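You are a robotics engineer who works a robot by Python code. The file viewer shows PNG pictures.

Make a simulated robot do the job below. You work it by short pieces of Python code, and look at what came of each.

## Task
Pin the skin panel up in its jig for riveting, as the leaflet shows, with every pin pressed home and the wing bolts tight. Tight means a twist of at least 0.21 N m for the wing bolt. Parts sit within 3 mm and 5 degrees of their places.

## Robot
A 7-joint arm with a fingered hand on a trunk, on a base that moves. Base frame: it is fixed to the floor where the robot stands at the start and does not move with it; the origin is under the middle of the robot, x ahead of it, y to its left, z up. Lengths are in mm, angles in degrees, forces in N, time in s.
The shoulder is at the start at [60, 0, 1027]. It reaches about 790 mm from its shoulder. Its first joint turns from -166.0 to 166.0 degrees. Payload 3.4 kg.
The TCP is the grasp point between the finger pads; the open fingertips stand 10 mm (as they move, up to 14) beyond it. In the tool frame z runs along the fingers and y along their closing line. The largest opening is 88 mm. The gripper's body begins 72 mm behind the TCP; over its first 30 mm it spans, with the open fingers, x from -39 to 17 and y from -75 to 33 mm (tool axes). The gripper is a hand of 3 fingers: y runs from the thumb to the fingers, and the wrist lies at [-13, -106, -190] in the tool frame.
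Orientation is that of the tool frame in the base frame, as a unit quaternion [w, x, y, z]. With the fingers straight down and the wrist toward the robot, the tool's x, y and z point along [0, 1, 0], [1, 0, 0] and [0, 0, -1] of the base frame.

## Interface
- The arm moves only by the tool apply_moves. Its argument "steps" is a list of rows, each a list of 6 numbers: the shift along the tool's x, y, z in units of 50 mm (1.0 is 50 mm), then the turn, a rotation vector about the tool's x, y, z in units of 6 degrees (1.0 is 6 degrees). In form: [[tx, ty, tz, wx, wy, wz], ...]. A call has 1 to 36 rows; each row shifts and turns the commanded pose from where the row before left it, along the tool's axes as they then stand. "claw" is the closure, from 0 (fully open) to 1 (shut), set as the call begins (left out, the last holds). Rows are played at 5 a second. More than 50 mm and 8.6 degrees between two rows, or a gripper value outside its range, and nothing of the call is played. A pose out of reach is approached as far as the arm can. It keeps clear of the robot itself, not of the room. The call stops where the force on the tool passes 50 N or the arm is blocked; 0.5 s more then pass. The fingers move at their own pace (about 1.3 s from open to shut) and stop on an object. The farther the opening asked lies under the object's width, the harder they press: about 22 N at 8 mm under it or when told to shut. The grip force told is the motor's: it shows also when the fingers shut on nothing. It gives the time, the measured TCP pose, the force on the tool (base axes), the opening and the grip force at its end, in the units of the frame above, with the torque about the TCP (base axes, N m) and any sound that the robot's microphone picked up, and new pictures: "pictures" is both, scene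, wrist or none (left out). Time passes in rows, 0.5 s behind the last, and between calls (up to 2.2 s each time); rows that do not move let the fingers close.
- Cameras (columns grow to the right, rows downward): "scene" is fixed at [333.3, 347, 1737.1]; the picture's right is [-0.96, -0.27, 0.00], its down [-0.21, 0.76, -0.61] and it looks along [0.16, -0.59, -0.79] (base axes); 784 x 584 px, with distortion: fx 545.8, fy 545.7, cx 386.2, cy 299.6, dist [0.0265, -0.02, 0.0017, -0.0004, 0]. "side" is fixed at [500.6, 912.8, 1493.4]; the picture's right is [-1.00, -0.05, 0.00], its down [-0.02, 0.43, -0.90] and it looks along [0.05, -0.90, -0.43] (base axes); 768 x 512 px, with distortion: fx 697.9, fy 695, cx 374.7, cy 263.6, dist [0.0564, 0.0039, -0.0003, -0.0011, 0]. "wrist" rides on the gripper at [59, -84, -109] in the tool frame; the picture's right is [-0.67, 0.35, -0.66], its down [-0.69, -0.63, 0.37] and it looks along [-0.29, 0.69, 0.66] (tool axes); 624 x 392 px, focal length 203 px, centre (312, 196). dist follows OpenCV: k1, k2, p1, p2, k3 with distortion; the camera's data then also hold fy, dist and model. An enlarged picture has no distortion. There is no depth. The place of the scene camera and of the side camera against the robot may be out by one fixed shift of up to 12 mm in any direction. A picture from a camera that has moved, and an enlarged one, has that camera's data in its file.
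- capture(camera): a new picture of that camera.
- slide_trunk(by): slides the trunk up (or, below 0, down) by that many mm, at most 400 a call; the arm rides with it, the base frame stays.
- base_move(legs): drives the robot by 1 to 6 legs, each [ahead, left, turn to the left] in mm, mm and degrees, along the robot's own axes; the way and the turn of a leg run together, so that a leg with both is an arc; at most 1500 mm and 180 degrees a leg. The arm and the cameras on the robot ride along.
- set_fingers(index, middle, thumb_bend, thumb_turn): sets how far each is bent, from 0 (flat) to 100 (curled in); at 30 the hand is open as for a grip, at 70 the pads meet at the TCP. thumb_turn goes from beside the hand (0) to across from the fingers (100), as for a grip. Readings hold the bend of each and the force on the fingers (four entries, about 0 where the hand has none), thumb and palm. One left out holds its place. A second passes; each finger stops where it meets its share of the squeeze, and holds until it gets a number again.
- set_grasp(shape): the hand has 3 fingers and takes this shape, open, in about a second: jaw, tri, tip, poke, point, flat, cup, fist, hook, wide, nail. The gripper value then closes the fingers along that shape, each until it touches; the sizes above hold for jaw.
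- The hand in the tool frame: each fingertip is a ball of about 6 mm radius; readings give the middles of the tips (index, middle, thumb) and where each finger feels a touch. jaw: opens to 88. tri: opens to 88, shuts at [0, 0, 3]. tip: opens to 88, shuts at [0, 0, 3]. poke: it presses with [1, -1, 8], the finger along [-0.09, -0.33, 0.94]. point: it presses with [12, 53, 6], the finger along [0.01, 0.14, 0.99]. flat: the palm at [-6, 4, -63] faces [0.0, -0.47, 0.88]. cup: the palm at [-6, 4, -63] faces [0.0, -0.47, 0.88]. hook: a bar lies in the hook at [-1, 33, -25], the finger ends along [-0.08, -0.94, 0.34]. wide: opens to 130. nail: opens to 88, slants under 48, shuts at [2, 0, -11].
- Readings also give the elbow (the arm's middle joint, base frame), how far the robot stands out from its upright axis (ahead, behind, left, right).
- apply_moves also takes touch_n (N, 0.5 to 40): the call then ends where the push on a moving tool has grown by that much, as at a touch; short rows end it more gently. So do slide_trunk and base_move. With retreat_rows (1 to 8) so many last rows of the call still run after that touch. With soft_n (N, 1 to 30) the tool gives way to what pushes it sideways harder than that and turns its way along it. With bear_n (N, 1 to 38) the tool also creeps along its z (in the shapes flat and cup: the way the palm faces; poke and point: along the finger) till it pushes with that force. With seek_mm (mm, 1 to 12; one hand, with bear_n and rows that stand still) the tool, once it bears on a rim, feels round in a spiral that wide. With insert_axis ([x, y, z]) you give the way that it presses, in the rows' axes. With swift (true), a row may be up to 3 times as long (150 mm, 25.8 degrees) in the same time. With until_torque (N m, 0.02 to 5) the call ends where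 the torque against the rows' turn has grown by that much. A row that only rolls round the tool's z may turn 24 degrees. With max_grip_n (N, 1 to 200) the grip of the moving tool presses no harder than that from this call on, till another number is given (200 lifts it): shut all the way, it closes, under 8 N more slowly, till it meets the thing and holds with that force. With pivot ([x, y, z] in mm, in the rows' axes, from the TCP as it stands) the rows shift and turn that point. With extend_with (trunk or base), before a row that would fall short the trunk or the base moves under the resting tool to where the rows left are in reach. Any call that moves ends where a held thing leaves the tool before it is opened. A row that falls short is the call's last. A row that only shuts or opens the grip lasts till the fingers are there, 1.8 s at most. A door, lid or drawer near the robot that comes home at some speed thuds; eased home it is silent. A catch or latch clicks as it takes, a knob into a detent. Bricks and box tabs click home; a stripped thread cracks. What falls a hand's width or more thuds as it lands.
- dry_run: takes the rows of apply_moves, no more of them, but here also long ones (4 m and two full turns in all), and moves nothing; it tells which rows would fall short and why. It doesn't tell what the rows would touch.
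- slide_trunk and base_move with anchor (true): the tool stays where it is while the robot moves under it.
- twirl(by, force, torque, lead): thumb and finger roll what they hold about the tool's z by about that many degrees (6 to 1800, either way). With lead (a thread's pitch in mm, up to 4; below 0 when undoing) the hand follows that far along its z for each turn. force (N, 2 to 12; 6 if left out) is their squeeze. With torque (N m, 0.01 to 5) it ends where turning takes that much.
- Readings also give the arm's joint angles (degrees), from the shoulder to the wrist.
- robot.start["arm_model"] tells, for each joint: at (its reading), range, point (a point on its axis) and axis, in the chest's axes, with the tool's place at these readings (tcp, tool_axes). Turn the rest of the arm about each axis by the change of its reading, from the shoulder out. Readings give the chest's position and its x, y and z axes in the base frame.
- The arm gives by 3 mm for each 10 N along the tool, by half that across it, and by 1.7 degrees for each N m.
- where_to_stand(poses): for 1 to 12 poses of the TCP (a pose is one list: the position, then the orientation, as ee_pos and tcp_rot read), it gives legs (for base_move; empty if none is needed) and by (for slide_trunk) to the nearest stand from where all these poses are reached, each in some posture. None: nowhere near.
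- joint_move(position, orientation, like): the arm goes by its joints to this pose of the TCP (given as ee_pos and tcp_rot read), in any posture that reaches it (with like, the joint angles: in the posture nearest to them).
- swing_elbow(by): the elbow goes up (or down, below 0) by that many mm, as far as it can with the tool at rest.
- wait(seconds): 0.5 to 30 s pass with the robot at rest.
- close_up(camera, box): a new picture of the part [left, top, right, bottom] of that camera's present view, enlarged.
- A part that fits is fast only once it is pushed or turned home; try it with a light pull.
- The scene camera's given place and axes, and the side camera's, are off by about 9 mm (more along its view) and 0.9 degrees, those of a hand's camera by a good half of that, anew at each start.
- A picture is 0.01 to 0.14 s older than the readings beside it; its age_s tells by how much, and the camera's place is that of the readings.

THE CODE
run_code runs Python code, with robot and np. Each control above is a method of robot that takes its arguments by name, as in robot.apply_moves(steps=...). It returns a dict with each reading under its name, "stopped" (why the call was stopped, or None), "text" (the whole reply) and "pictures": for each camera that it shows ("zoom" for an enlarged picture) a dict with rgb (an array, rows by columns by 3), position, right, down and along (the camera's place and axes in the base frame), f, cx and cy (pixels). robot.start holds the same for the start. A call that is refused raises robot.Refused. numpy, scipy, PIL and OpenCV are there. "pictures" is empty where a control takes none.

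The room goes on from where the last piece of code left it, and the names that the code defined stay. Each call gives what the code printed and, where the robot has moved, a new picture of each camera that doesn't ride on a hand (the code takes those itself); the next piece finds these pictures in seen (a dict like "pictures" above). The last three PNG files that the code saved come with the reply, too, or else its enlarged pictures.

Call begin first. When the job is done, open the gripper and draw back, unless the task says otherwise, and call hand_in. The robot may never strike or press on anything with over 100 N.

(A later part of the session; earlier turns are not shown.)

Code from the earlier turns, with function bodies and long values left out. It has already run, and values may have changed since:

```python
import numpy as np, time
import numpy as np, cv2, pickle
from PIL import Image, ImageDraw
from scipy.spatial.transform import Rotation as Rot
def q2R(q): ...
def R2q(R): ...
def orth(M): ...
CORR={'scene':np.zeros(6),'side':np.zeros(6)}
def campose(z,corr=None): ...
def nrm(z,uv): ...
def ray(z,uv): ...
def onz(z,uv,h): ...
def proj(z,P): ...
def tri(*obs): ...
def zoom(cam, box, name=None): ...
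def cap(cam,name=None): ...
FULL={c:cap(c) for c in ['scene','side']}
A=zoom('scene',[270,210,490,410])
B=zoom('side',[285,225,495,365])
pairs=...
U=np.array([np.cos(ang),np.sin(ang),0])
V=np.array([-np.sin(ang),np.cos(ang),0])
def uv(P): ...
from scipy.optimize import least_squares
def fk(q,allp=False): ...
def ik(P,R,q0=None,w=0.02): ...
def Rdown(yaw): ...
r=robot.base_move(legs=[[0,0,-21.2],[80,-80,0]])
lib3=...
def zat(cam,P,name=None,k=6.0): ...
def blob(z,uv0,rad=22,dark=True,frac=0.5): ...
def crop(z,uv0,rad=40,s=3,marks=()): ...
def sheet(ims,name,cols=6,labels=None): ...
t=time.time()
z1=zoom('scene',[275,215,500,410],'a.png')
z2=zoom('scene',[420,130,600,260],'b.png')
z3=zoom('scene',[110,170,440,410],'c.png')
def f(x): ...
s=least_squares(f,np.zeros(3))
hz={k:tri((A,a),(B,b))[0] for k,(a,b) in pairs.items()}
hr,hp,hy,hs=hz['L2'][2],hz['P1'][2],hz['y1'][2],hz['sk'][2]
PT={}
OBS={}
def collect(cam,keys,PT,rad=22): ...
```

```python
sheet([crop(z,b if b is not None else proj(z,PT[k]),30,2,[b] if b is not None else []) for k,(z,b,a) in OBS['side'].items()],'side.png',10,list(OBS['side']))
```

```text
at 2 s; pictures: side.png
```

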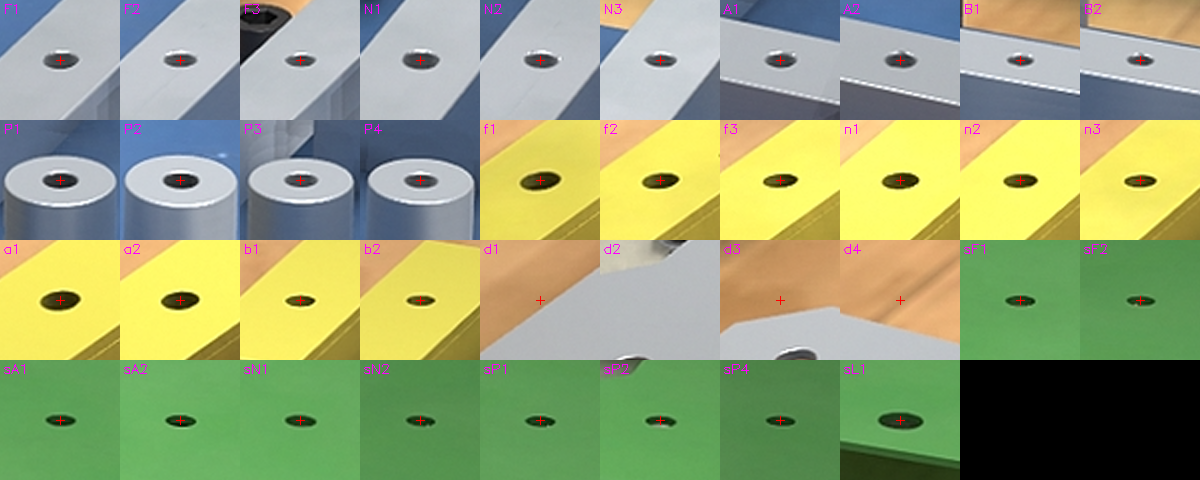

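```python
lib4=r'''
ST={'r':None}
YAW0=-21.2
def W(u,v,z): return u*U+v*V+np.array([0,0,z])
def uv(P): P=np.array(P,float); return np.stack([P@U,P@V,P[...,2]],-1)
def RT(yaw=0): return Rdown(YAW0+yaw)
def upd(r):
    if 'ee_pos' in r: ST['r']=r
    return r
def pose(): r=ST['r']; return np.array(r['ee_pos'],float),q2R(r['tcp_rot'])
def rows_between(P0,R0,P1,R1,step=40,astep=7,n=None):
    rv=Rot.from_matrix(R0.T@R1).as_rotvec(); a=np.degrees(np.linalg.norm(rv))
    if n is None: n=max(1,int(np.ceil(np.linalg.norm(P1-P0)/step)),int(np.ceil(a/astep)))
    rows=[]; R=R0.copy(); dR=Rot.from_rotvec(rv/n).as_matrix()
    for i in range(n):
        rows.append([float(x) for x in np.r_[R.T@(P1-P0)/n/50,np.degrees(rv)/n/6]]); R=R@dR
    return rows
def show(r=None,tag=''):
    r=r or ST['r']; P=np.array(r['ee_pos']); R=q2R(r['tcp_rot'])
    yaw=np.degrees(np.arctan2(R[1,1],R[0,1]))-YAW0; zt=uv(R[:,2])
    print(tag,'t=%.0f'%r['clock'],'uvz',uv(P).round(1),'yaw %.1f'%yaw,'lean(u,v) %.1f %.1f'%(np.degrees(zt[0]),np.degrees(zt[1])),'F',uv(r['ft_force']).round(1),'M',uv(r['moment']).round(2),'w',r['grip_width'],'g',r['grasp_force'],'STOP:'+str(r['stopped']) if r['stopped'] else '')
    ex=extra(r)
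    if ex: print('   ',ex)
_known=('clock','ee_pos','tcp_rot','ft_force','moment','grip_width','grasp_force','shape','bend','finger forces','fingertips','joint angles','elbow','trunk travel','robot x','stands out','chest position','chest axes')
def extra(r): return ' | '.join(l for l in r['text'].split('\n') if l.strip() and not l.startswith(_known))
def go(P,R=None,step=40,astep=7,hold=0,quiet=False,**kw):
    P0,R0=pose(); R=R0 if R is None else R
    rows=rows_between(P0,R0,np.array(P,float),R,step,astep)+[[0]*6]*hold
    while rows:
        r=upd(robot.apply_moves(steps=rows[:36],**kw)); rows=rows[36:]
        if r['stopped']: break
    if not quiet: show(r)
    return r
def rel(d,step=40,hold=0,quiet=False,dyaw=0,**kw):
    P0,R0=pose(); R1=Rot.from_euler('z',dyaw,degrees=True).as_matrix()@R0
    return go(P0+W(*d),R1,step=step,hold=hold,quiet=quiet,**kw)
def still(n=2,quiet=False,**kw):
    r=upd(robot.apply_moves(steps=[[0]*6]*n,**kw))
    if not quiet: show(r)
    return r
def hand():
    r=ST['r']; print('shape',r['shape'],'bend',r['bend'],'ff',r['finger forces'],'tips',r['fingertips'],'q',r['joint angles'])
'''
open('lib4.py','w').write(lib4); exec(lib4)
upd(r); show()
r=go(W(600,-60,1020),RT(0)); print(r['text'])
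P,R=pose()
za=zat('scene',P+R@np.array([0,-20,-70]),'a.png',4); zb=zat('side',P+R@np.array([0,-20,-70]),'b.png',4)
```

```text
t=2 uvz [ 452.6 -136.2 1201.1] yaw 0.1 lean(u,v) 0.0 0.0 F [-0.8 -0.1  0.7] M [ 0.03 -0.01  0.03] w 87.6 g 0.0 
 t=5 uvz [ 603.5  -58.4 1018.1] yaw 0.1 lean(u,v) 0.0 0.0 F [-0.6  0.1  0.9] M [-0.04  0.06  0.  ] w 87.6 g 0.0 
    joints allow a turn about the tool's z of: [120.0, -120.0]
clock: 5.2
ee_pos: [541.5, -272.7, 1018.1]
tcp_rot: [0.0, 0.825, 0.566, 0.0]
ft_force: [-0.5, 0.3, 0.9]
moment: [-0.02, 0.07, 0.0]
grip_width: 87.6
grasp_force: 0.0
shape: jaw
bend: [30.0, 30.0, 30.0, 97.0]
finger forces: [0.0, 0.0, 0.0, 0.0, 0.0, 0.1]
fingertips: [[4.6, 48.8, 2.6], [-8.9, 50.3, 3.9], [0.0, -50.5, 0.8]]
joint angles: [0.5, 4.7, 1.4, 105.8, -1.2, 32.5, 1.6]
elbow: [156.1, -140.4, 1282.6]
joints allow a turn about the tool's z of: [120.0, -120.0]
trunk travel left (down, up): [-500.0, 90.0]
robot x, y, heading: [49.9, -101.8, -21.2]
stands out: [588.0, 274.0, 267.0, 278.0]
chest position: [46.5, -101.1, 1025.8]
chest axes: [[0.9325, -0.3611, 0.0003], [0.3611, 0.9325, -0.0005], [-0.0001, 0.0006, 1.0]]
at 5 s; pictures: scene, side, a.png, b.png
```

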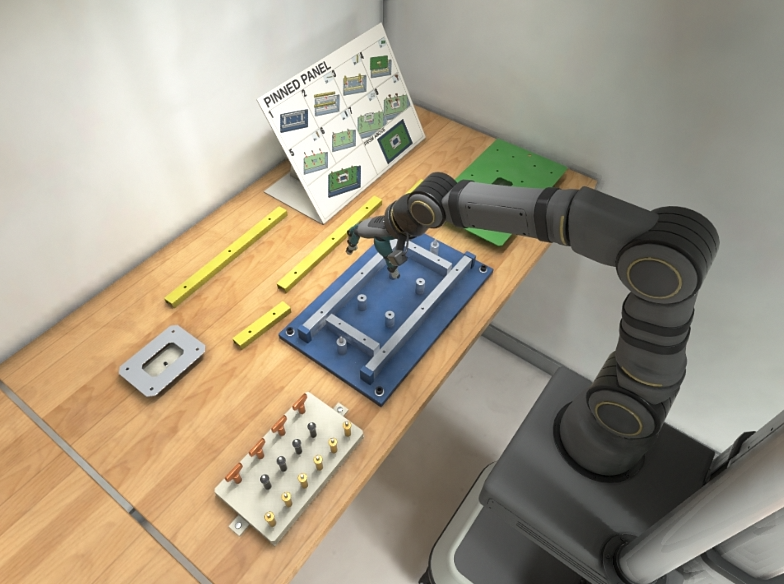

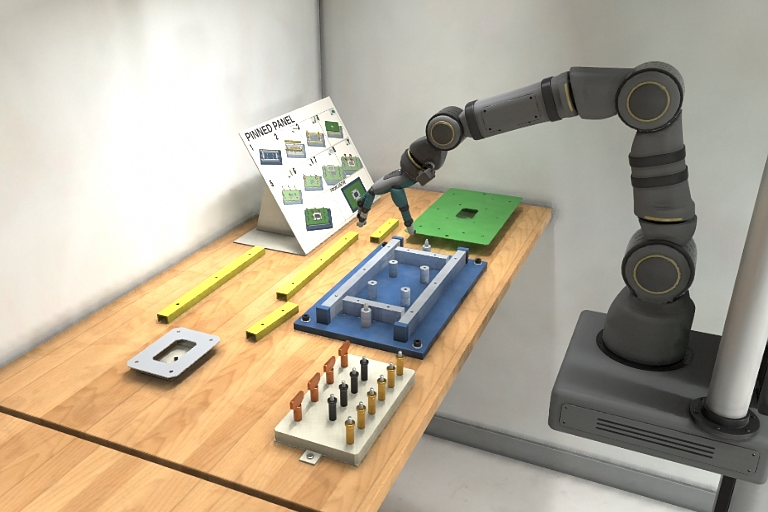

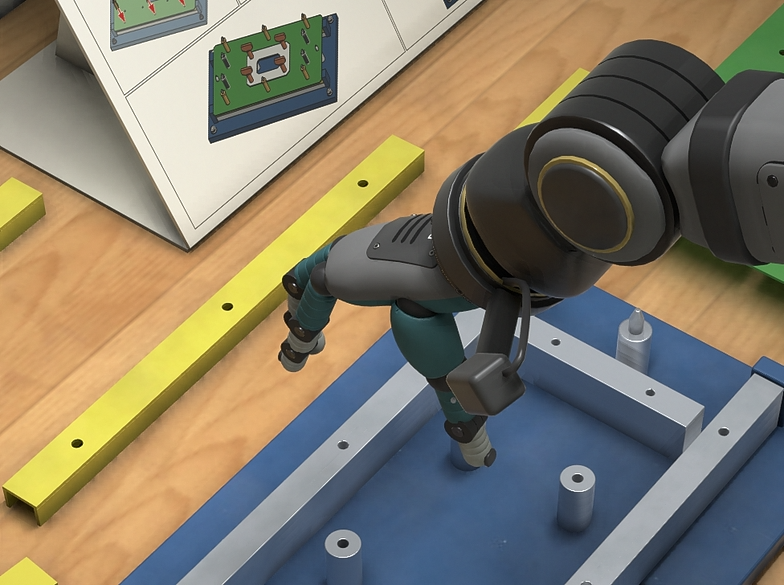

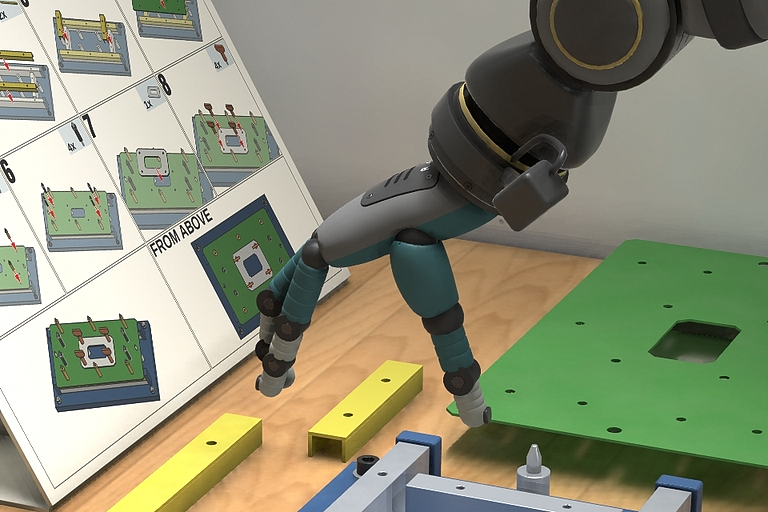

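```python
X,e=tri((za,(377,245)),(zb,(369,196))); print(X,e,R.T@(X-P))
zc=zat('scene',X,None); zd=zat('side',X,None)
sheet([crop(zc,proj(zc,X),130,3),crop(zd,proj(zd,X),130,3)],'a.png',2)
w=cap('wrist','b.png')
print(R.T@(w['position']-P), R.T@np.stack([w['right'],w['down'],w['along']],1))
```

```text
[ 528.65 -263.86 1116.56] [0.5809824670456809, 0.5809824670457769] [  3.63 -15.17 -98.46]
[  59.64  -83.24 -109.  ] [[-0.67 -0.69 -0.29]
 [ 0.35 -0.63  0.69]
 [-0.66  0.36  0.66]]
at 5 s; pictures: a.png, b.png
```

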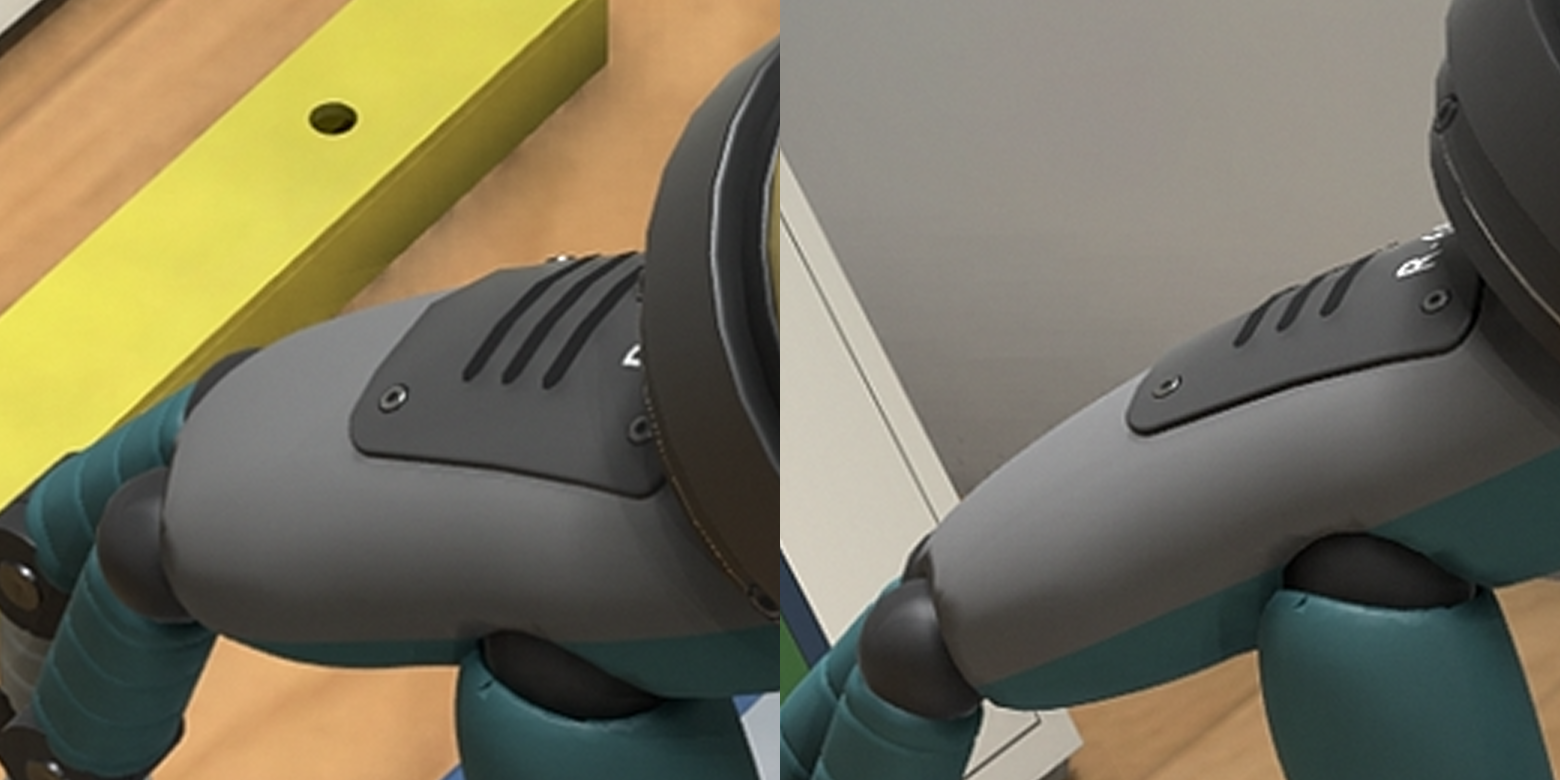

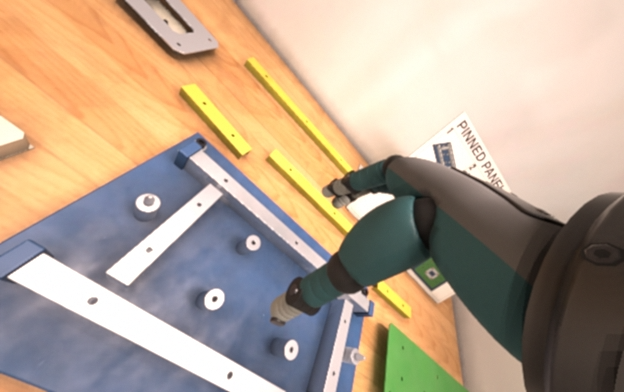

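```python
MK=R.T@(X-P)
CAL=[]
def grab(tag=None):
    P,R=pose(); X=P+R@MK
    d=dict(P=P,R=R,r={k:v for k,v in ST['r'].items() if k!='pictures'},tag=tag)
    for cam in ['scene','side']: d[cam]=zat(cam,X)
    CAL.append(d); return d
grab()
for (u,v,h,y) in [(780,-60,980,0),(760,170,980,0),(620,300,990,15),(500,260,1000,0),(560,80,1130,0),(700,-50,1150,-25),(600,-100,980,35),(600,-100,980,-35),(540,-230,990,0),(690,-320,990,0),(560,-520,990,-10),(540,-330,1130,0),(600,-60,1000,0)]:
    go(W(u,v,h),RT(y),hold=1); grab((u,v,h,y))
ims=[]
for d in CAL:
    for cam in ['scene','side']:
        q=proj(d[cam],d['P']+d['R']@MK); ims.append(crop(d[cam],q,45,2,[q]))
sheet(ims,'a.png',8,[i//2 for i in range(len(ims))])
```

```text
t=7 uvz [779.  -61.8 981.8] yaw 0.0 lean(u,v) -0.1 -0.1 F [ 0.5 -1.1 -0.2] M [-0.01 -0.    0.02] w 87.6 g 0.1 
    joints allow a turn about the tool's z of: [40.0, -30.0]
 t=9 uvz [761.1 151.7 979.5] yaw 0.0 lean(u,v) 0.0 0.0 F [ 0.  -0.1  0.1] M [-0.01  0.02  0.  ] w 87.6 g 0.0 
    out of reach, approached as far as the arm can: row 6 (row 6: the arm is stretched; short by 19.0 mm and 0.0 degrees) | joints allow a turn about the tool's z of: [0.0, -30.0]
 t=11 uvz [620.4 299.  990.5] yaw 14.9 lean(u,v) 0.1 0.1 F [-1.8 -0.1  0.3] M [-0.01 -0.   -0.01] w 87.6 g 0.2 
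    joints allow a turn about the tool's z of: [30.0, -70.0]
 t=12 uvz [ 500.5  260.2 1000.1] yaw -0.1 lean(u,v) 0.2 0.1 F [-0.6  0.3  0.1] M [-0.02 -0.02 -0.01] w 87.6 g 0.1 
    joints allow a turn about the tool's z of: [80.0, -150.0]
 t=14 uvz [ 559.    81.2 1132.4] yaw -0.1 lean(u,v) 0.2 0.0 F [0.1 0.1 0.1] M [ 0.02 -0.   -0.03] w 87.6 g 0.0 
    joints allow a turn about the tool's z of: [80.0, -110.0]
 t=16 uvz [ 703.8  -52.  1148.4] yaw -24.8 lean(u,v) -0.2 -0.2 F [ 0.3 -0.4  0.1] M [0.   0.   0.03] w 87.6 g 0.1 
    joints allow a turn about the tool's z of: [10.0, -50.0]
 t=18 uvz [ 596.9 -101.2  980.2] yaw 35.0 lean(u,v) -0.1 0.1 F [ 0.3 -0.2 -0.4] M [ 0.02 -0.   -0.05] w 87.6 g 0.1 
    joints allow a turn about the tool's z of: [30.0, -90.0]
 t=21 uvz [600.3 -98.5 979.1] yaw -35.0 lean(u,v) -0.2 -0.1 F [-0.  -0.5 -0.6] M [-0.01 -0.01 -0.01] w 87.6 g 0.1 
    joints allow a turn about the tool's z of: [100.0, -20.0]
 t=24 uvz [ 538.9 -229.7  988.1] yaw -0.2 lean(u,v) 0.2 0.0 F [ 0.8 -1.2 -0.8] M [ 0.03 -0.01 -0.02] w 87.6 g 0.1 
    joints allow a turn about the tool's z of: [10.0, -120.0]
 t=26 uvz [ 690.4 -320.9  991.9] yaw 0.3 lean(u,v) 0.0 0.0 F [-0.6 -0.3 -1.3] M [ 0.05 -0.01  0.04] w 87.6 g 0.1 
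    joints allow a turn about the tool's z of: [80.0, -20.0]
 t=28 uvz [ 558.3 -518.   987.9] yaw -9.9 lean(u,v) 0.2 0.3 F [-0.5  0.5  0.5] M [-0.01 -0.03 -0.01] w 87.6 g 0.1 
    joints allow a turn about the tool's z of: [90.0, -10.0]
 t=30 uvz [ 542.8 -332.1 1129.3] yaw -0.4 lean(u,v) -0.1 -0.3 F [0.3 0.1 0.7] M [0.03 0.   0.03] w 87.6 g 0.1 
    joints allow a turn about the tool's z of: [130.0, -50.0]
 t=33 uvz [ 597.3  -55.  1001.6] yaw 0.0 lean(u,v) -0.3 0.0 F [-0.7  0.1  0.8] M [ 0.02 -0.02 -0.01] w 87.6 g 0.2 
    joints allow a turn about the tool's z of: [0.0, 0.0]
at 33 s; pictures: scene, side, a.png
```

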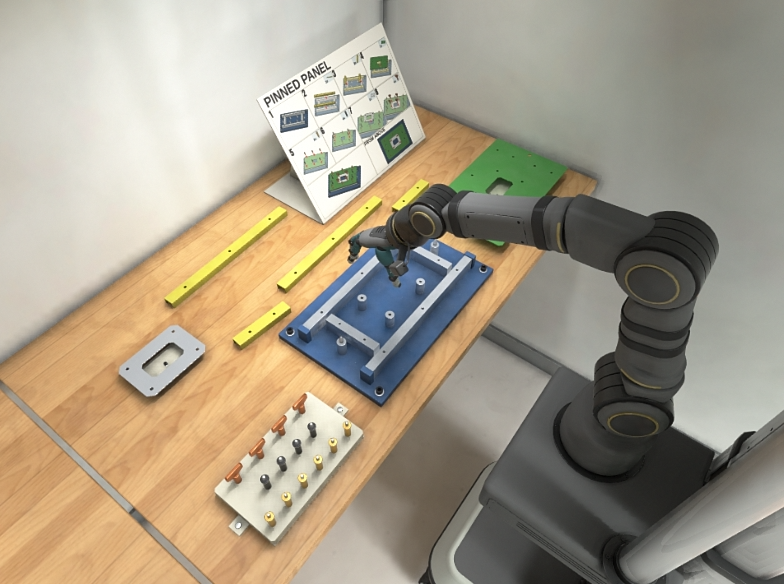

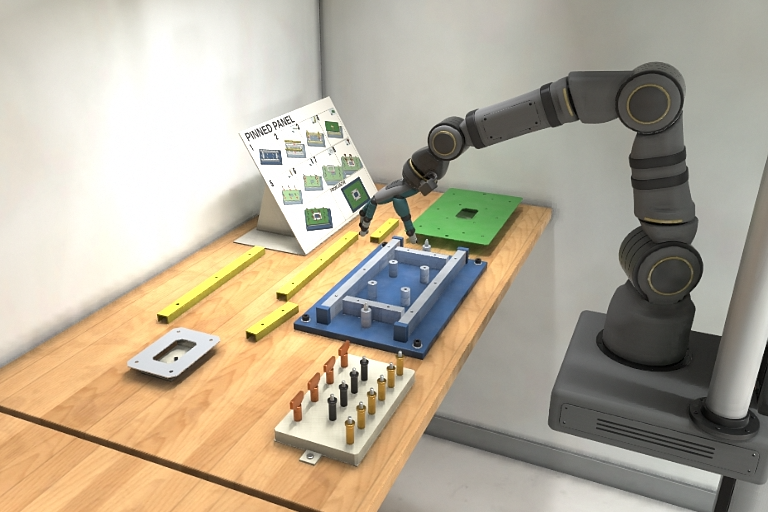

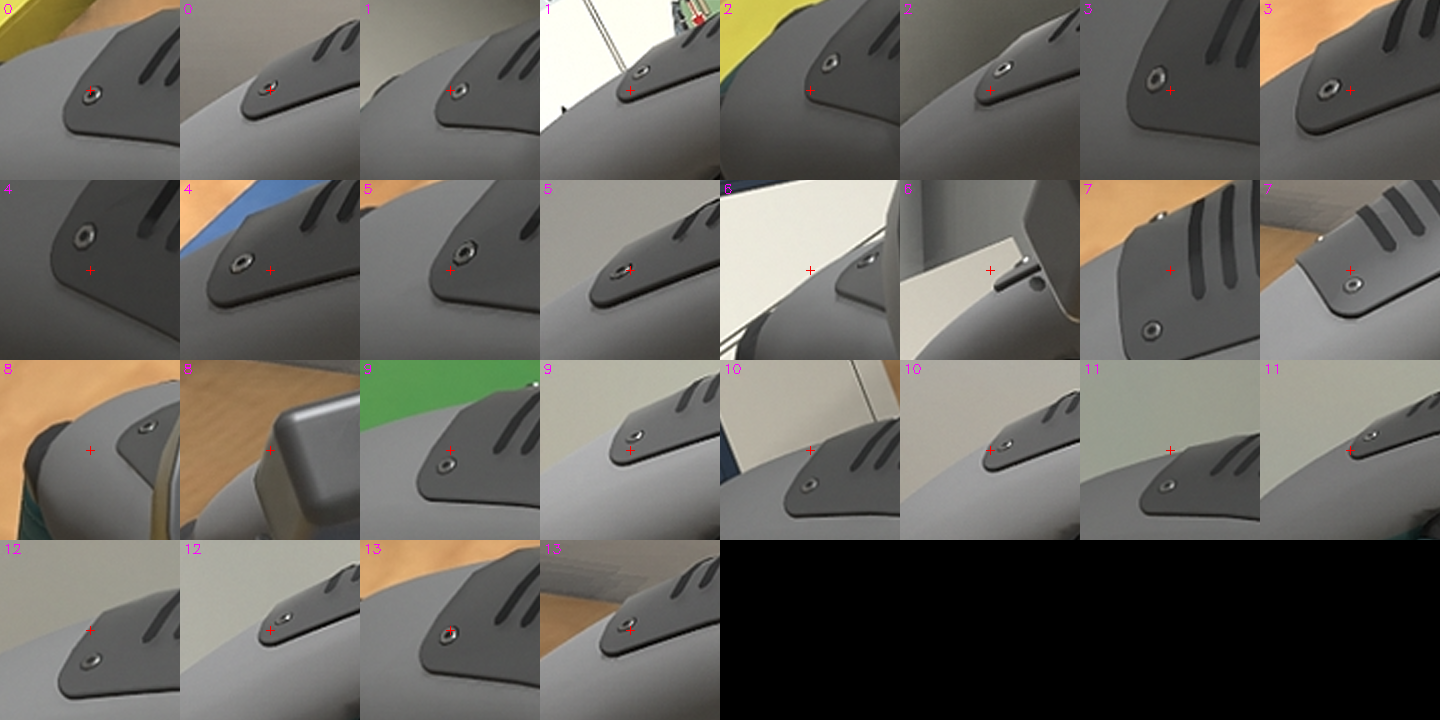

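```python
man={0:((92,95),(88,88)),1:((99,91),(101,72)),2:((110,63),(103,69)),3:((76,78),(69,89)),4:((85,56),(62,83)),5:((105,72),(82,91)),6:((148,80),None),7:((72,150),(93,105)),8:((148,67),None),9:((86,105),(95,76)),10:((90,124),(106,84)),11:((87,125),(110,76)),12:((91,121),(104,78)),13:((89,95),(87,84))}
for i,d in enumerate(CAL):
    for cam,m in zip(['scene','side'],man[i]):
        q=proj(d[cam],d['P']+d['R']@MK)
        d[cam+'_uv']=None if m is None else (np.array(m)-0.5)/2-45+q
HK=[k for k in PT if not k.startswith('d') and k!='sP2']
def bundle(Ps,Rs,sig=1.0,verbose=True):
    n=len(CAL)
    def unpack(x): return x[:6],x[6:12],x[12:15],x[15:15+3*n].reshape(n,3)
    def f(x):
        CORR['scene'],CORR['side'],mk,E=unpack(x); out=[]
        for k in HK:
            (za,a,_),(zb,b,_)=OBS['scene'][k],OBS['side'][k]
            X,_=tri((za,a),(zb,b)); out+=list((proj(za,X)-a)/0.4)+list((proj(zb,X)-b)/0.4)
        for i,d in enumerate(CAL):
            X=Ps[i]+Rs[i]@mk+E[i]
            for cam in ['scene','side']:
                if d[cam+'_uv'] is not None: out+=list((proj(d[cam],X)-d[cam+'_uv'])/0.6)
        return np.r_[out,E.ravel()/sig,x[:3]/10,x[3:6]/1,x[6:9]/10,x[9:12]/1]
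    s=least_squares(f,np.r_[np.zeros(12),MK,np.zeros(3*n)]); res=f(s.x)
    a,b,mk,E=unpack(s.x)
    if verbose: print('cost',s.cost,'\n',a,b,mk,'\n',uv(E).round(1).T, 'holes rms',np.sqrt(np.mean(res[:4*len(HK)]**2))*0.4)
    return s.x
Ps=[d['P'] for d in CAL]; Rs=[d['R'] for d in CAL]
x=bundle(Ps,Rs)
cmd=[Ps[0]]
for i in range(1,len(CAL)):
    t=CAL[i]['tag']; cmd.append(cmd[-1]+W(*t[:3])-Ps[i-1])
print('meas-cmd\n',uv(np.array(Ps)-np.array(cmd)).round(1).T)
for d in CAL:
    r=d['r']; p,R_=fk(r['joint angles']); C=orth(np.array(r['chest axes']).T); print(uv(np.array(r['chest position'])),uv(np.array(r['chest position'])+C@p-d['P']),r['joint angles'],r['robot x, y, heading'])
```

```text
cost 13.051456288891096 
 [-14.83   3.83   1.2    0.48   0.12  -0.42] [-2.85 -2.08 -3.59  0.09 -0.04  0.01] [  4.67   1.27 -94.03] 
 [[ 0.6  0.4  0.2 -0.4 -0.3 -0.2  0.3 -0.4 -0.5 -0.  -0.1  0.5 -0.7  0.4]
 [-0.5  0.3 -1.2 -0.1  0.8 -0.7  0.8  0.3 -0.2 -0.3  0.6 -0.1  0.1  0.2]
 [-1.   0.8  0.5  0.3  0.  -0.  -0.5 -0.5 -0.1  0.6 -0.8 -0.2  1.1 -0.3]] holes rms 0.09999055225183007
meas-cmd
 [[  0.   -1.    0.1   0.5   1.   -0.1   3.7   0.6   1.   -0.1   0.2  -1.5   1.4  -1.3]
 [  0.   -1.8 -20.1 -21.1 -20.9 -19.7 -21.7 -22.9 -21.3 -21.  -21.9 -19.8 -21.9 -16.9]
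 [  0.    1.8   1.3   1.8   1.9   4.3   2.7   2.9   2.    0.1   2.   -0.1  -0.8   0.8]]
[  79.91  -77.44 1025.8 ] [ 1.59 -1.36 -1.92] [0.5, 4.7, 1.4, 105.8, -1.2, 32.5, 1.6] [49.9, -101.8, -21.2]
[  80.42  -77.35 1025.8 ] [ 1.08 -0.05 -1.25] [0.2, 49.7, 1.2, 46.1, -1.5, 47.3, 0.9] [49.9, -101.8, -21.2]
[  79.6   -76.92 1028.7 ] [ 0.14 -2.67 -0.79] [-22.9, 69.7, -3.1, 11.4, -11.8, 64.8, 24.5] [49.9, -101.8, -21.2]
[  79.31  -76.71 1029.1 ] [-0.05 -1.84 -1.05] [-45.0, 40.8, -6.6, 60.2, -15.6, 46.5, 34.0] [49.9, -101.8, -21.2]
[  79.03  -76.82 1029.1 ] [ 0.11 -0.25 -0.  ] [-65.9, 17.6, -16.8, 93.9, -31.2, 48.4, 67.7] [49.9, -101.8, -21.2]
[  80.44  -77.13 1029.4 ] [ 2.06 -1.72 -0.68] [-48.9, 0.0, -24.3, 90.5, -17.4, 56.3, 30.1] [49.9, -101.8, -21.2]
[  81.33  -77.22 1026.9 ] [ 2.38  0.38 -0.38] [-20.9, 37.4, -32.6, 39.1, 4.5, 73.5, 24.7] [49.9, -101.8, -21.2]
[  80.99  -77.45 1026.9 ] [1.76 0.45 0.43] [1.7, 13.8, -14.0, 101.9, 43.8, 47.5, -75.1] [49.9, -101.8, -21.2]
[  81.01  -77.23 1026.9 ] [ 1.46 -1.4   0.67] [-33.8, 10.5, -31.9, 107.7, -28.7, 37.1, 57.9] [49.9, -101.8, -21.2]
[  79.87  -77.89 1026.3 ] [ 0.98 -0.3   0.76] [-8.7, 2.3, -38.6, 114.5, 33.6, 35.0, -52.2] [49.9, -101.8, -21.2]
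[  80.39  -78.12 1026.4 ] [ 0.52 -0.22 -0.97] [11.6, 46.4, -35.9, 56.9, 53.6, 57.4, -51.5] [49.9, -101.8, -21.2]
[  80.2   -78.73 1026.2 ] [ 1.62 -0.38  0.37] [41.0, 53.5, -33.4, 43.8, 58.2, 67.4, -60.5] [49.9, -101.8, -21.2]
[  80.15  -78.32 1025.9 ] [ 1.51 -0.3   1.14] [9.4, 15.3, -40.7, 75.2, 38.4, 68.8, -53.0] [49.9, -101.8, -21.2]
[  79.07  -78.31 1026.4 ] [ 0.92 -1.48  0.16] [-21.7, 4.7, -21.1, 109.0, 2.1, 29.7, -0.2] [49.9, -101.8, -21.2]
at 33 s; pictures: none, as the robot has not moved
```

```python
MK=x[12:15].copy()
def holes():
    H={}
    for k in HK:
        (za,a,_),(zb,b,_)=OBS['scene'][k],OBS['side'][k]
        H[k]=tri((za,a),(zb,b))[0]
    return H
H=holes()
for k in H: print(k,uv(H[k]))
P,R=pose(); tips=np.array(ST['r']['fingertips'])@R.T+P
ims=[]
for cam in ['scene','side']:
    z=zat(cam,P+[0,0,15]); im=z['rgb'].copy()
    for t in tips:
        q=proj(z,t); rr=6*z['f']/((t-campose(z)[1])@campose(z)[0][:,2]); cv2.circle(im,(int(q[0]*16),int(q[1]*16)),int(rr*16),(255,0,0),1,cv2.LINE_AA,4)
    z2_=dict(z); z2_['rgb']=im
    ims+= [crop(z2_,proj(z,tips[0]),70,3),crop(z2_,proj(z,tips[2]),70,3)]
sheet(ims,'a.png',2)
```

```text
F1 [672.33  18.04 893.03]
F2 [ 672.87 -107.49  892.56]
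F3 [ 673.01 -232.19  892.8 ]
N1 [521.97  17.7  892.98]
N2 [ 522.28 -107.26  892.97]
N3 [ 522.99 -232.93  892.23]
A1 [627.24  17.88 892.96]
A2 [567.16  17.6  892.81]
B1 [ 627.76 -232.13  892.86]
B2 [ 567.69 -232.35  892.7 ]
P1 [631.44 -55.29 895.44]
P2 [563.28 -55.38 895.49]
P3 [ 631.96 -159.44  895.17]
P4 [ 563.54 -159.3   895.57]
f1 [954.53 122.83 865.29]
f2 [957.47  -2.41 865.02]
f3 [ 960.18 -127.59  864.77]
n1 [801.28 -42.4  864.64]
n2 [ 803.79 -167.58  864.4 ]
n3 [ 806.05 -292.49  864.49]
a1 [767.75 122.64 865.1 ]
a2 [761.36  62.83 864.77]
b1 [ 751.22 -364.3   864.19]
b2 [ 752.67 -424.81  863.74]
sF1 [ 663.63 -402.67  879.43]
sF2 [ 664.32 -528.2   878.96]
sA1 [ 618.74 -403.35  879.01]
sA2 [ 558.59 -403.23  879.  ]
sN1 [ 513.49 -403.2   879.04]
sN2 [ 513.85 -528.39  878.84]
sP1 [ 622.76 -475.98  879.28]
sP4 [ 555.17 -580.54  878.73]
sL1 [ 588.39 -371.92  879.34]
at 33 s; pictures: a.png
```

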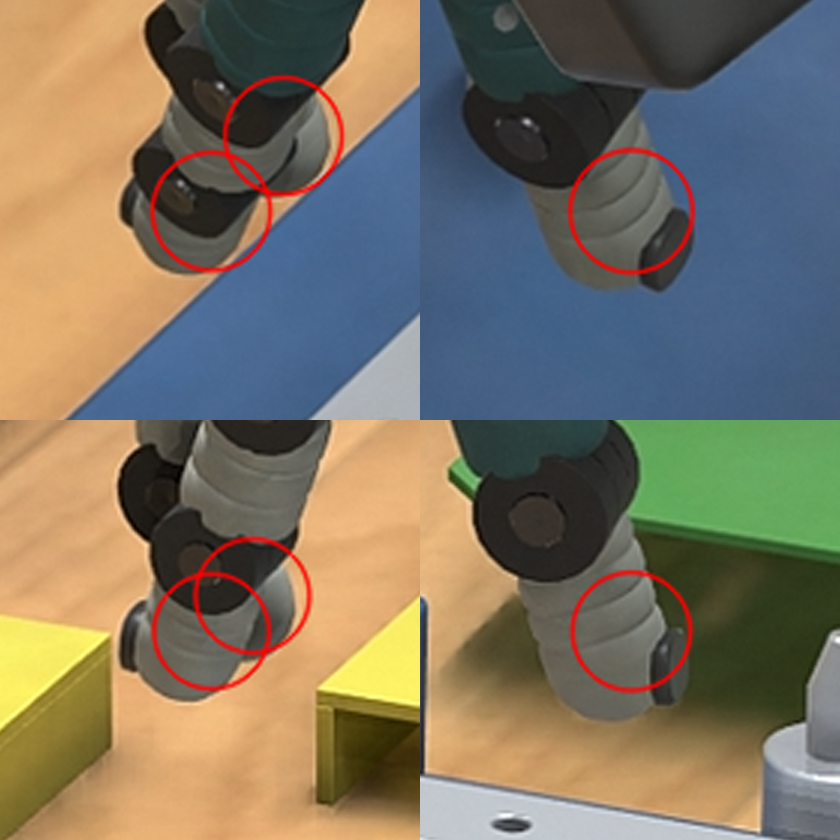

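```python
lib5=r'''
def ortho(zs,u0,u1,v0,v1,h,s=4,grid=10,marks=()):
    # top view: picture right = -v, up = +u
    vs=v1-(np.arange(int((v1-v0)*s))+0.5)/s; us=u1-(np.arange(int((u1-u0)*s))+0.5)/s
    VV,UU=np.meshgrid(vs,us); P=UU[...,None]*U+VV[...,None]*V+np.array([0,0,h])
    out=np.zeros(VV.shape+(3,),np.uint8)
    for z in (zs if isinstance(zs,list) else [zs]):
        q=proj(z,P).astype(np.float32); Hh,Ww=z['rgb'].shape[:2]
        m=(q[...,0]>1)&(q[...,0]<Ww-2)&(q[...,1]>1)&(q[...,1]<Hh-2)
        im=cv2.remap(z['rgb'],q[...,0],q[...,1],cv2.INTER_CUBIC); out[m]=im[m]
    if grid:
        for v in np.arange(np.ceil(v0/grid)*grid,v1,grid):
            x=int(round((v1-v)*s-0.5)); cv2.line(out,(x,0),(x,6),(255,0,0),1); cv2.line(out,(x,out.shape[0]-6),(x,out.shape[0]),(255,0,0),1)
            if grid*s>=35 or v%(grid*5)==0: cv2.putText(out,'%g'%v,(x-14,17),cv2.FONT_HERSHEY_SIMPLEX,0.35,(255,0,0),1)
        for u in np.arange(np.ceil(u0/grid)*grid,u1,grid):
            y=int(round((u1-u)*s-0.5)); cv2.line(out,(0,y),(6,y),(255,0,0),1); cv2.line(out,(out.shape[1]-6,y),(out.shape[1],y),(255,0,0),1)
            if grid*s>=20 or u%(grid*5)==0: cv2.putText(out,'%g'%u,(8,y+4),cv2.FONT_HERSHEY_SIMPLEX,0.35,(255,0,0),1)
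    for m in marks:
        cv2.drawMarker(out,(int(round((v1-m[1])*s-0.5)),int(round((u1-m[0])*s-0.5))),(255,0,255),cv2.MARKER_CROSS,9,1)
    return out
def tiles(cam,u0,u1,v0,v1,h,k=6):
    F=FULL[cam]; Hh,Ww=F['rgb'].shape[:2]
    VV,UU=np.meshgrid(np.linspace(v0,v1,30),np.linspace(u0,u1,30)); P=(UU[...,None]*U+VV[...,None]*V+np.array([0,0,h])).reshape(-1,3)
    q=proj(F,P); w,hh=Ww/k,Hh/k; lo=q.min(0)-3; hi=q.max(0)+3
    nx=max(1,int(np.ceil((hi[0]-lo[0])/(w*0.94)))); ny=max(1,int(np.ceil((hi[1]-lo[1])/(hh*0.94)))); zs=[]
    for i in range(nx):
        for j in range(ny):
            cx=lo[0]+(i+.5)*(hi[0]-lo[0])/nx; cy=lo[1]+(j+.5)*(hi[1]-lo[1])/ny
            if not np.any((abs(q[:,0]-cx)<w/2+2)&(abs(q[:,1]-cy)<hh/2+2)): continue
            cx=np.clip(cx,w/2,Ww-w/2); cy=np.clip(cy,hh/2,Hh-hh/2)
            zs.append(zoom(cam,[cx-w/2,cy-hh/2,cx+w/2,cy+hh/2]))
    return zs
def save(im,name): Image.fromarray(im).save(name)
'''
open('lib5.py','w').write(lib5); exec(lib5)
go(W(470,-60,1230),RT(0))
TJ=tiles('scene',470,730,-320,100,893); 
save(ortho(TJ,480,715,-305,90,892.8,4),'a.png')
TS=tiles('scene',470,710,-710,-350,879)
save(ortho(TS,470,710,-715,-340,879,4),'b.png')
TC=tiles('scene',720,990,-480,200,865)
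save(ortho(TC,725,990,-470,190,864.7,2.4),'c.png')
```

```text
t=35 uvz [ 472.   -63.2 1230.6] yaw 0.0 lean(u,v) 0.3 0.2 F [ 0.7 -0.2  0.3] M [0.04 0.01 0.03] w 87.6 g 0.0 
    joints allow a turn about the tool's z of: [80.0, -80.0]
at 35 s; pictures: scene, side, a.png, b.png, c.png
```

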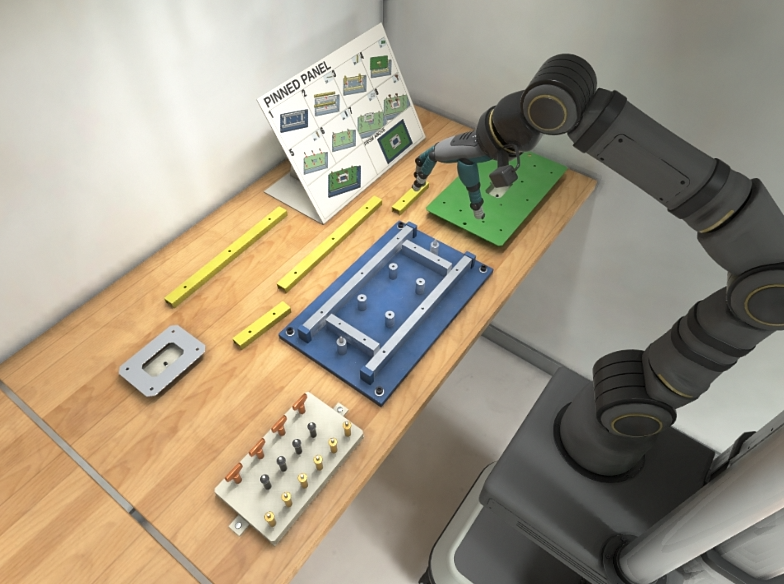

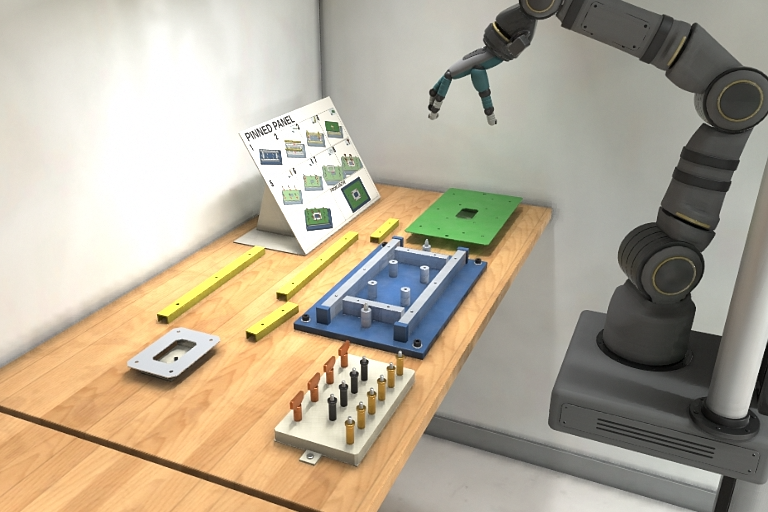

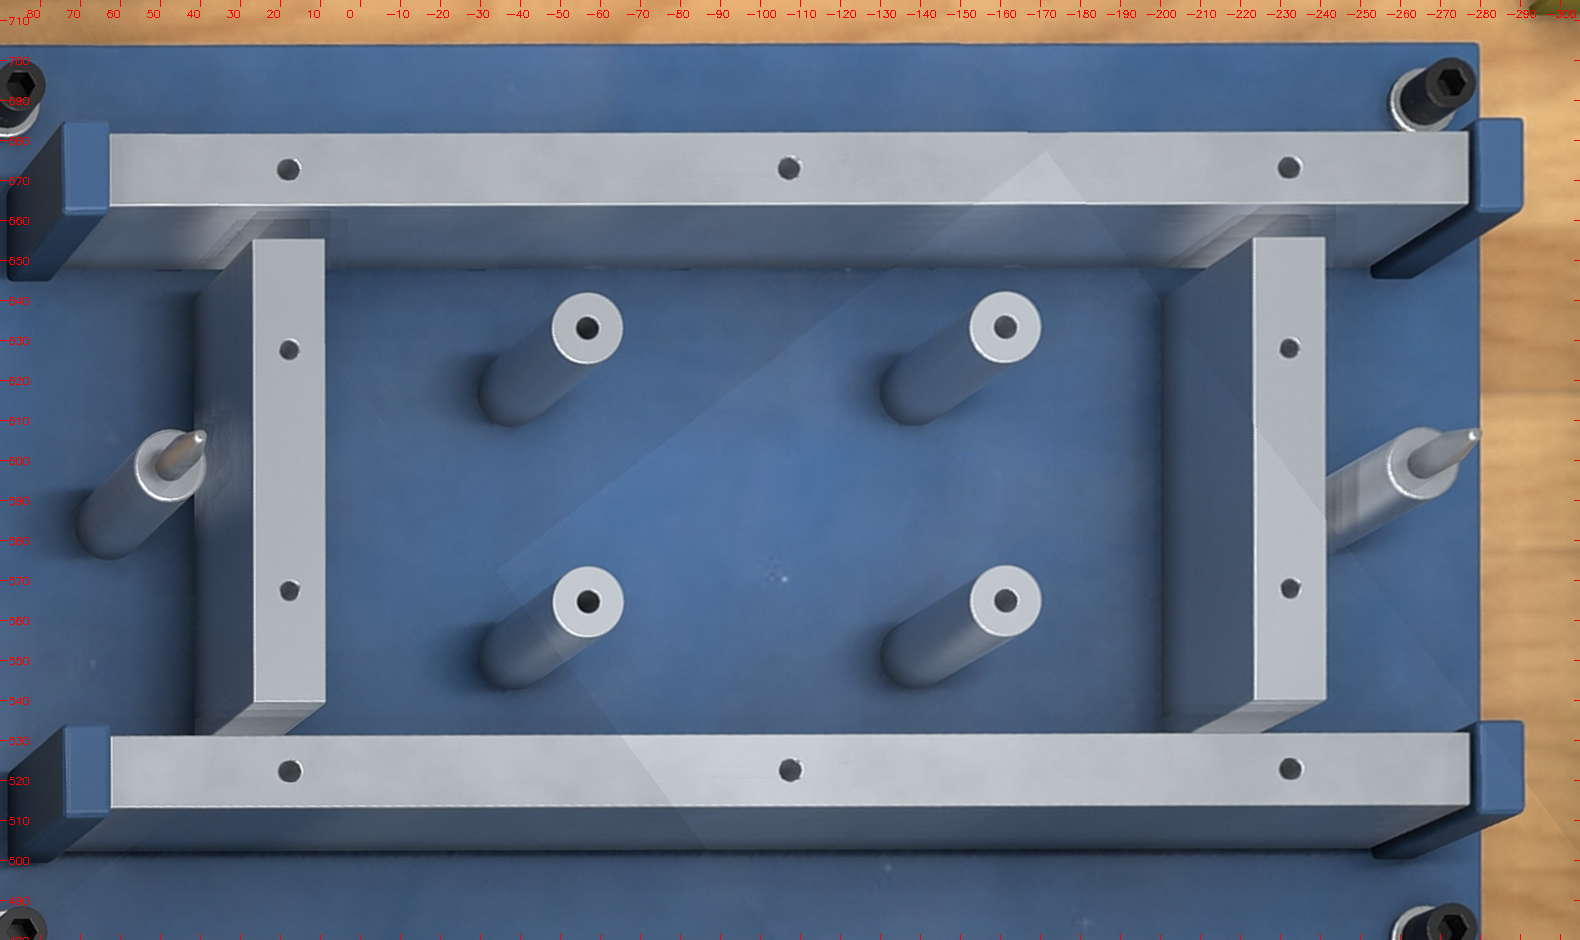

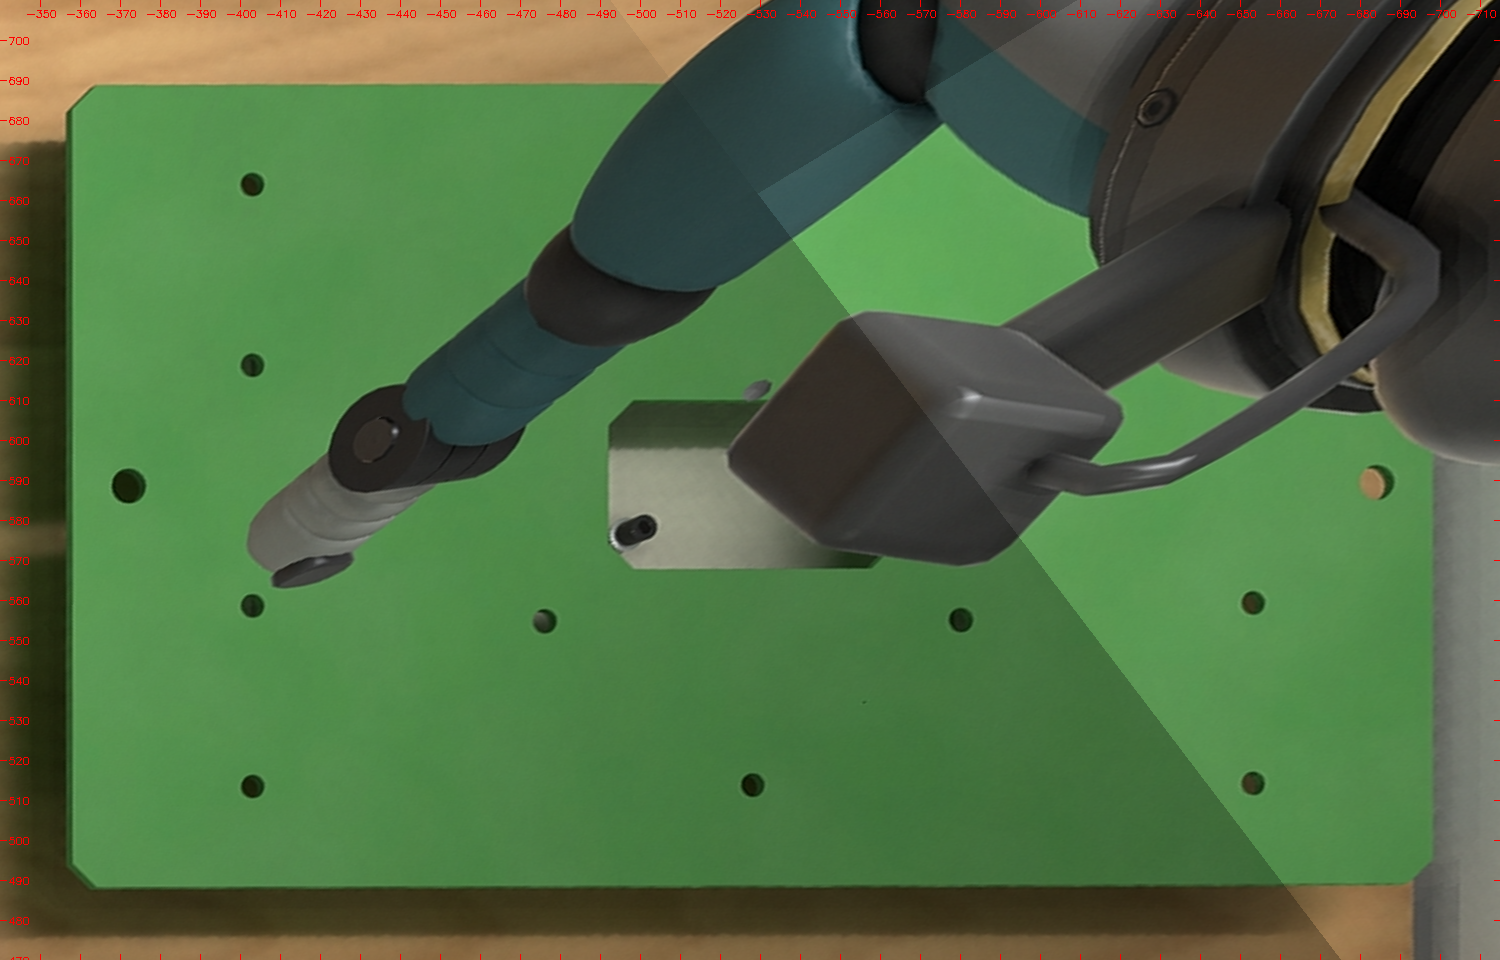

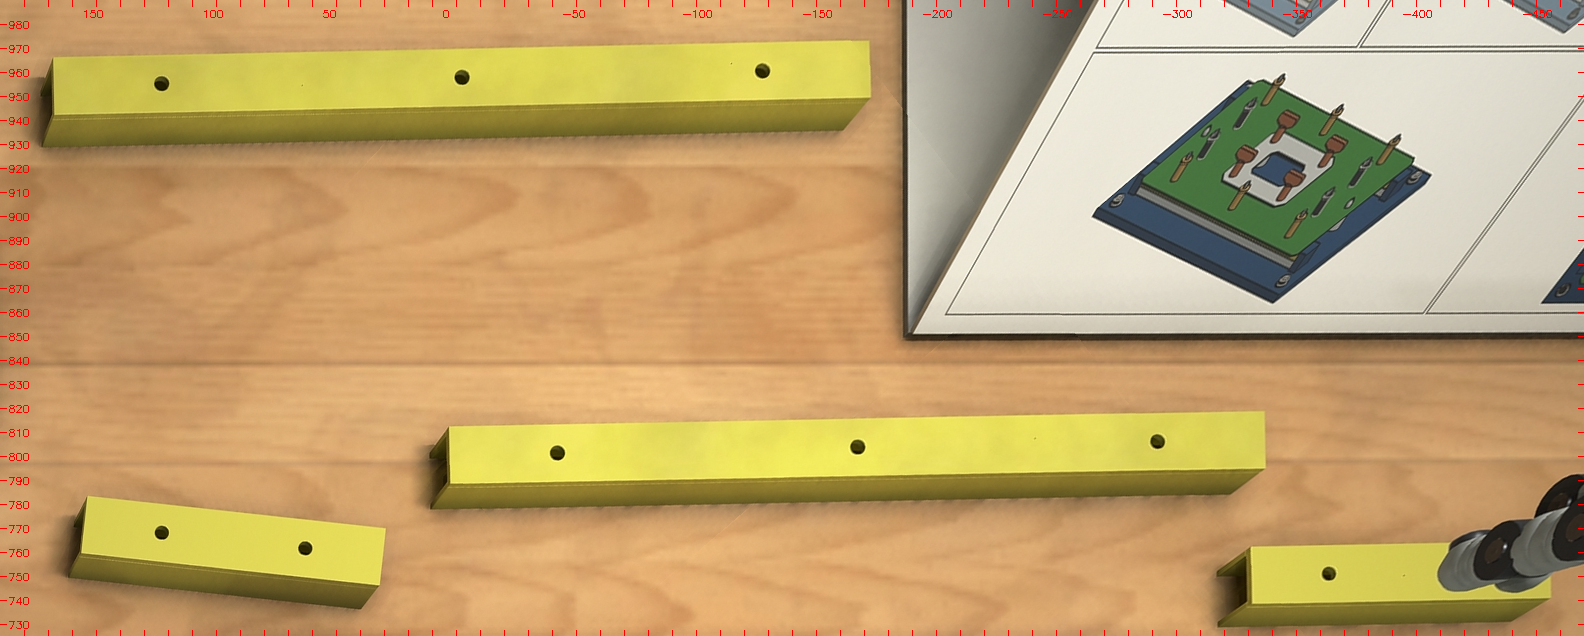

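```python
z1=zat('side',W(800,2,855),None); z2=zat('scene',W(800,2,855),None)
z3=zat('side',W(522,60,893),None); z4=zat('side',W(597,50,893),None)
sheet([crop(z1,proj(z1,W(800,2,855)),70,5),crop(z2,proj(z2,W(800,2,855)),70,5),crop(z3,proj(z3,W(522,60,893)),70,5),crop(z4,proj(z4,W(597,48,900)),70,5)],'a.png',2)
S=cap('scene'); D=cap('side')
save(ortho(S,200,520,-400,300,846,2,grid=10),'b.png')
print(uv(tri((S,(480,499)),(D,(551,388)))[0]),uv(tri((S,(560,367)),(D,(584,310)))[0]))
print(uv(onz(S,(400,430),846)),uv(onz(S,(480,499),858)))
```

```text
[249.32 139.26 886.48] [ 251.66 -167.1   864.8 ]
[420.61 105.47 846.  ] [247.93 128.31 858.  ]
at 35 s; pictures: a.png, b.png
```

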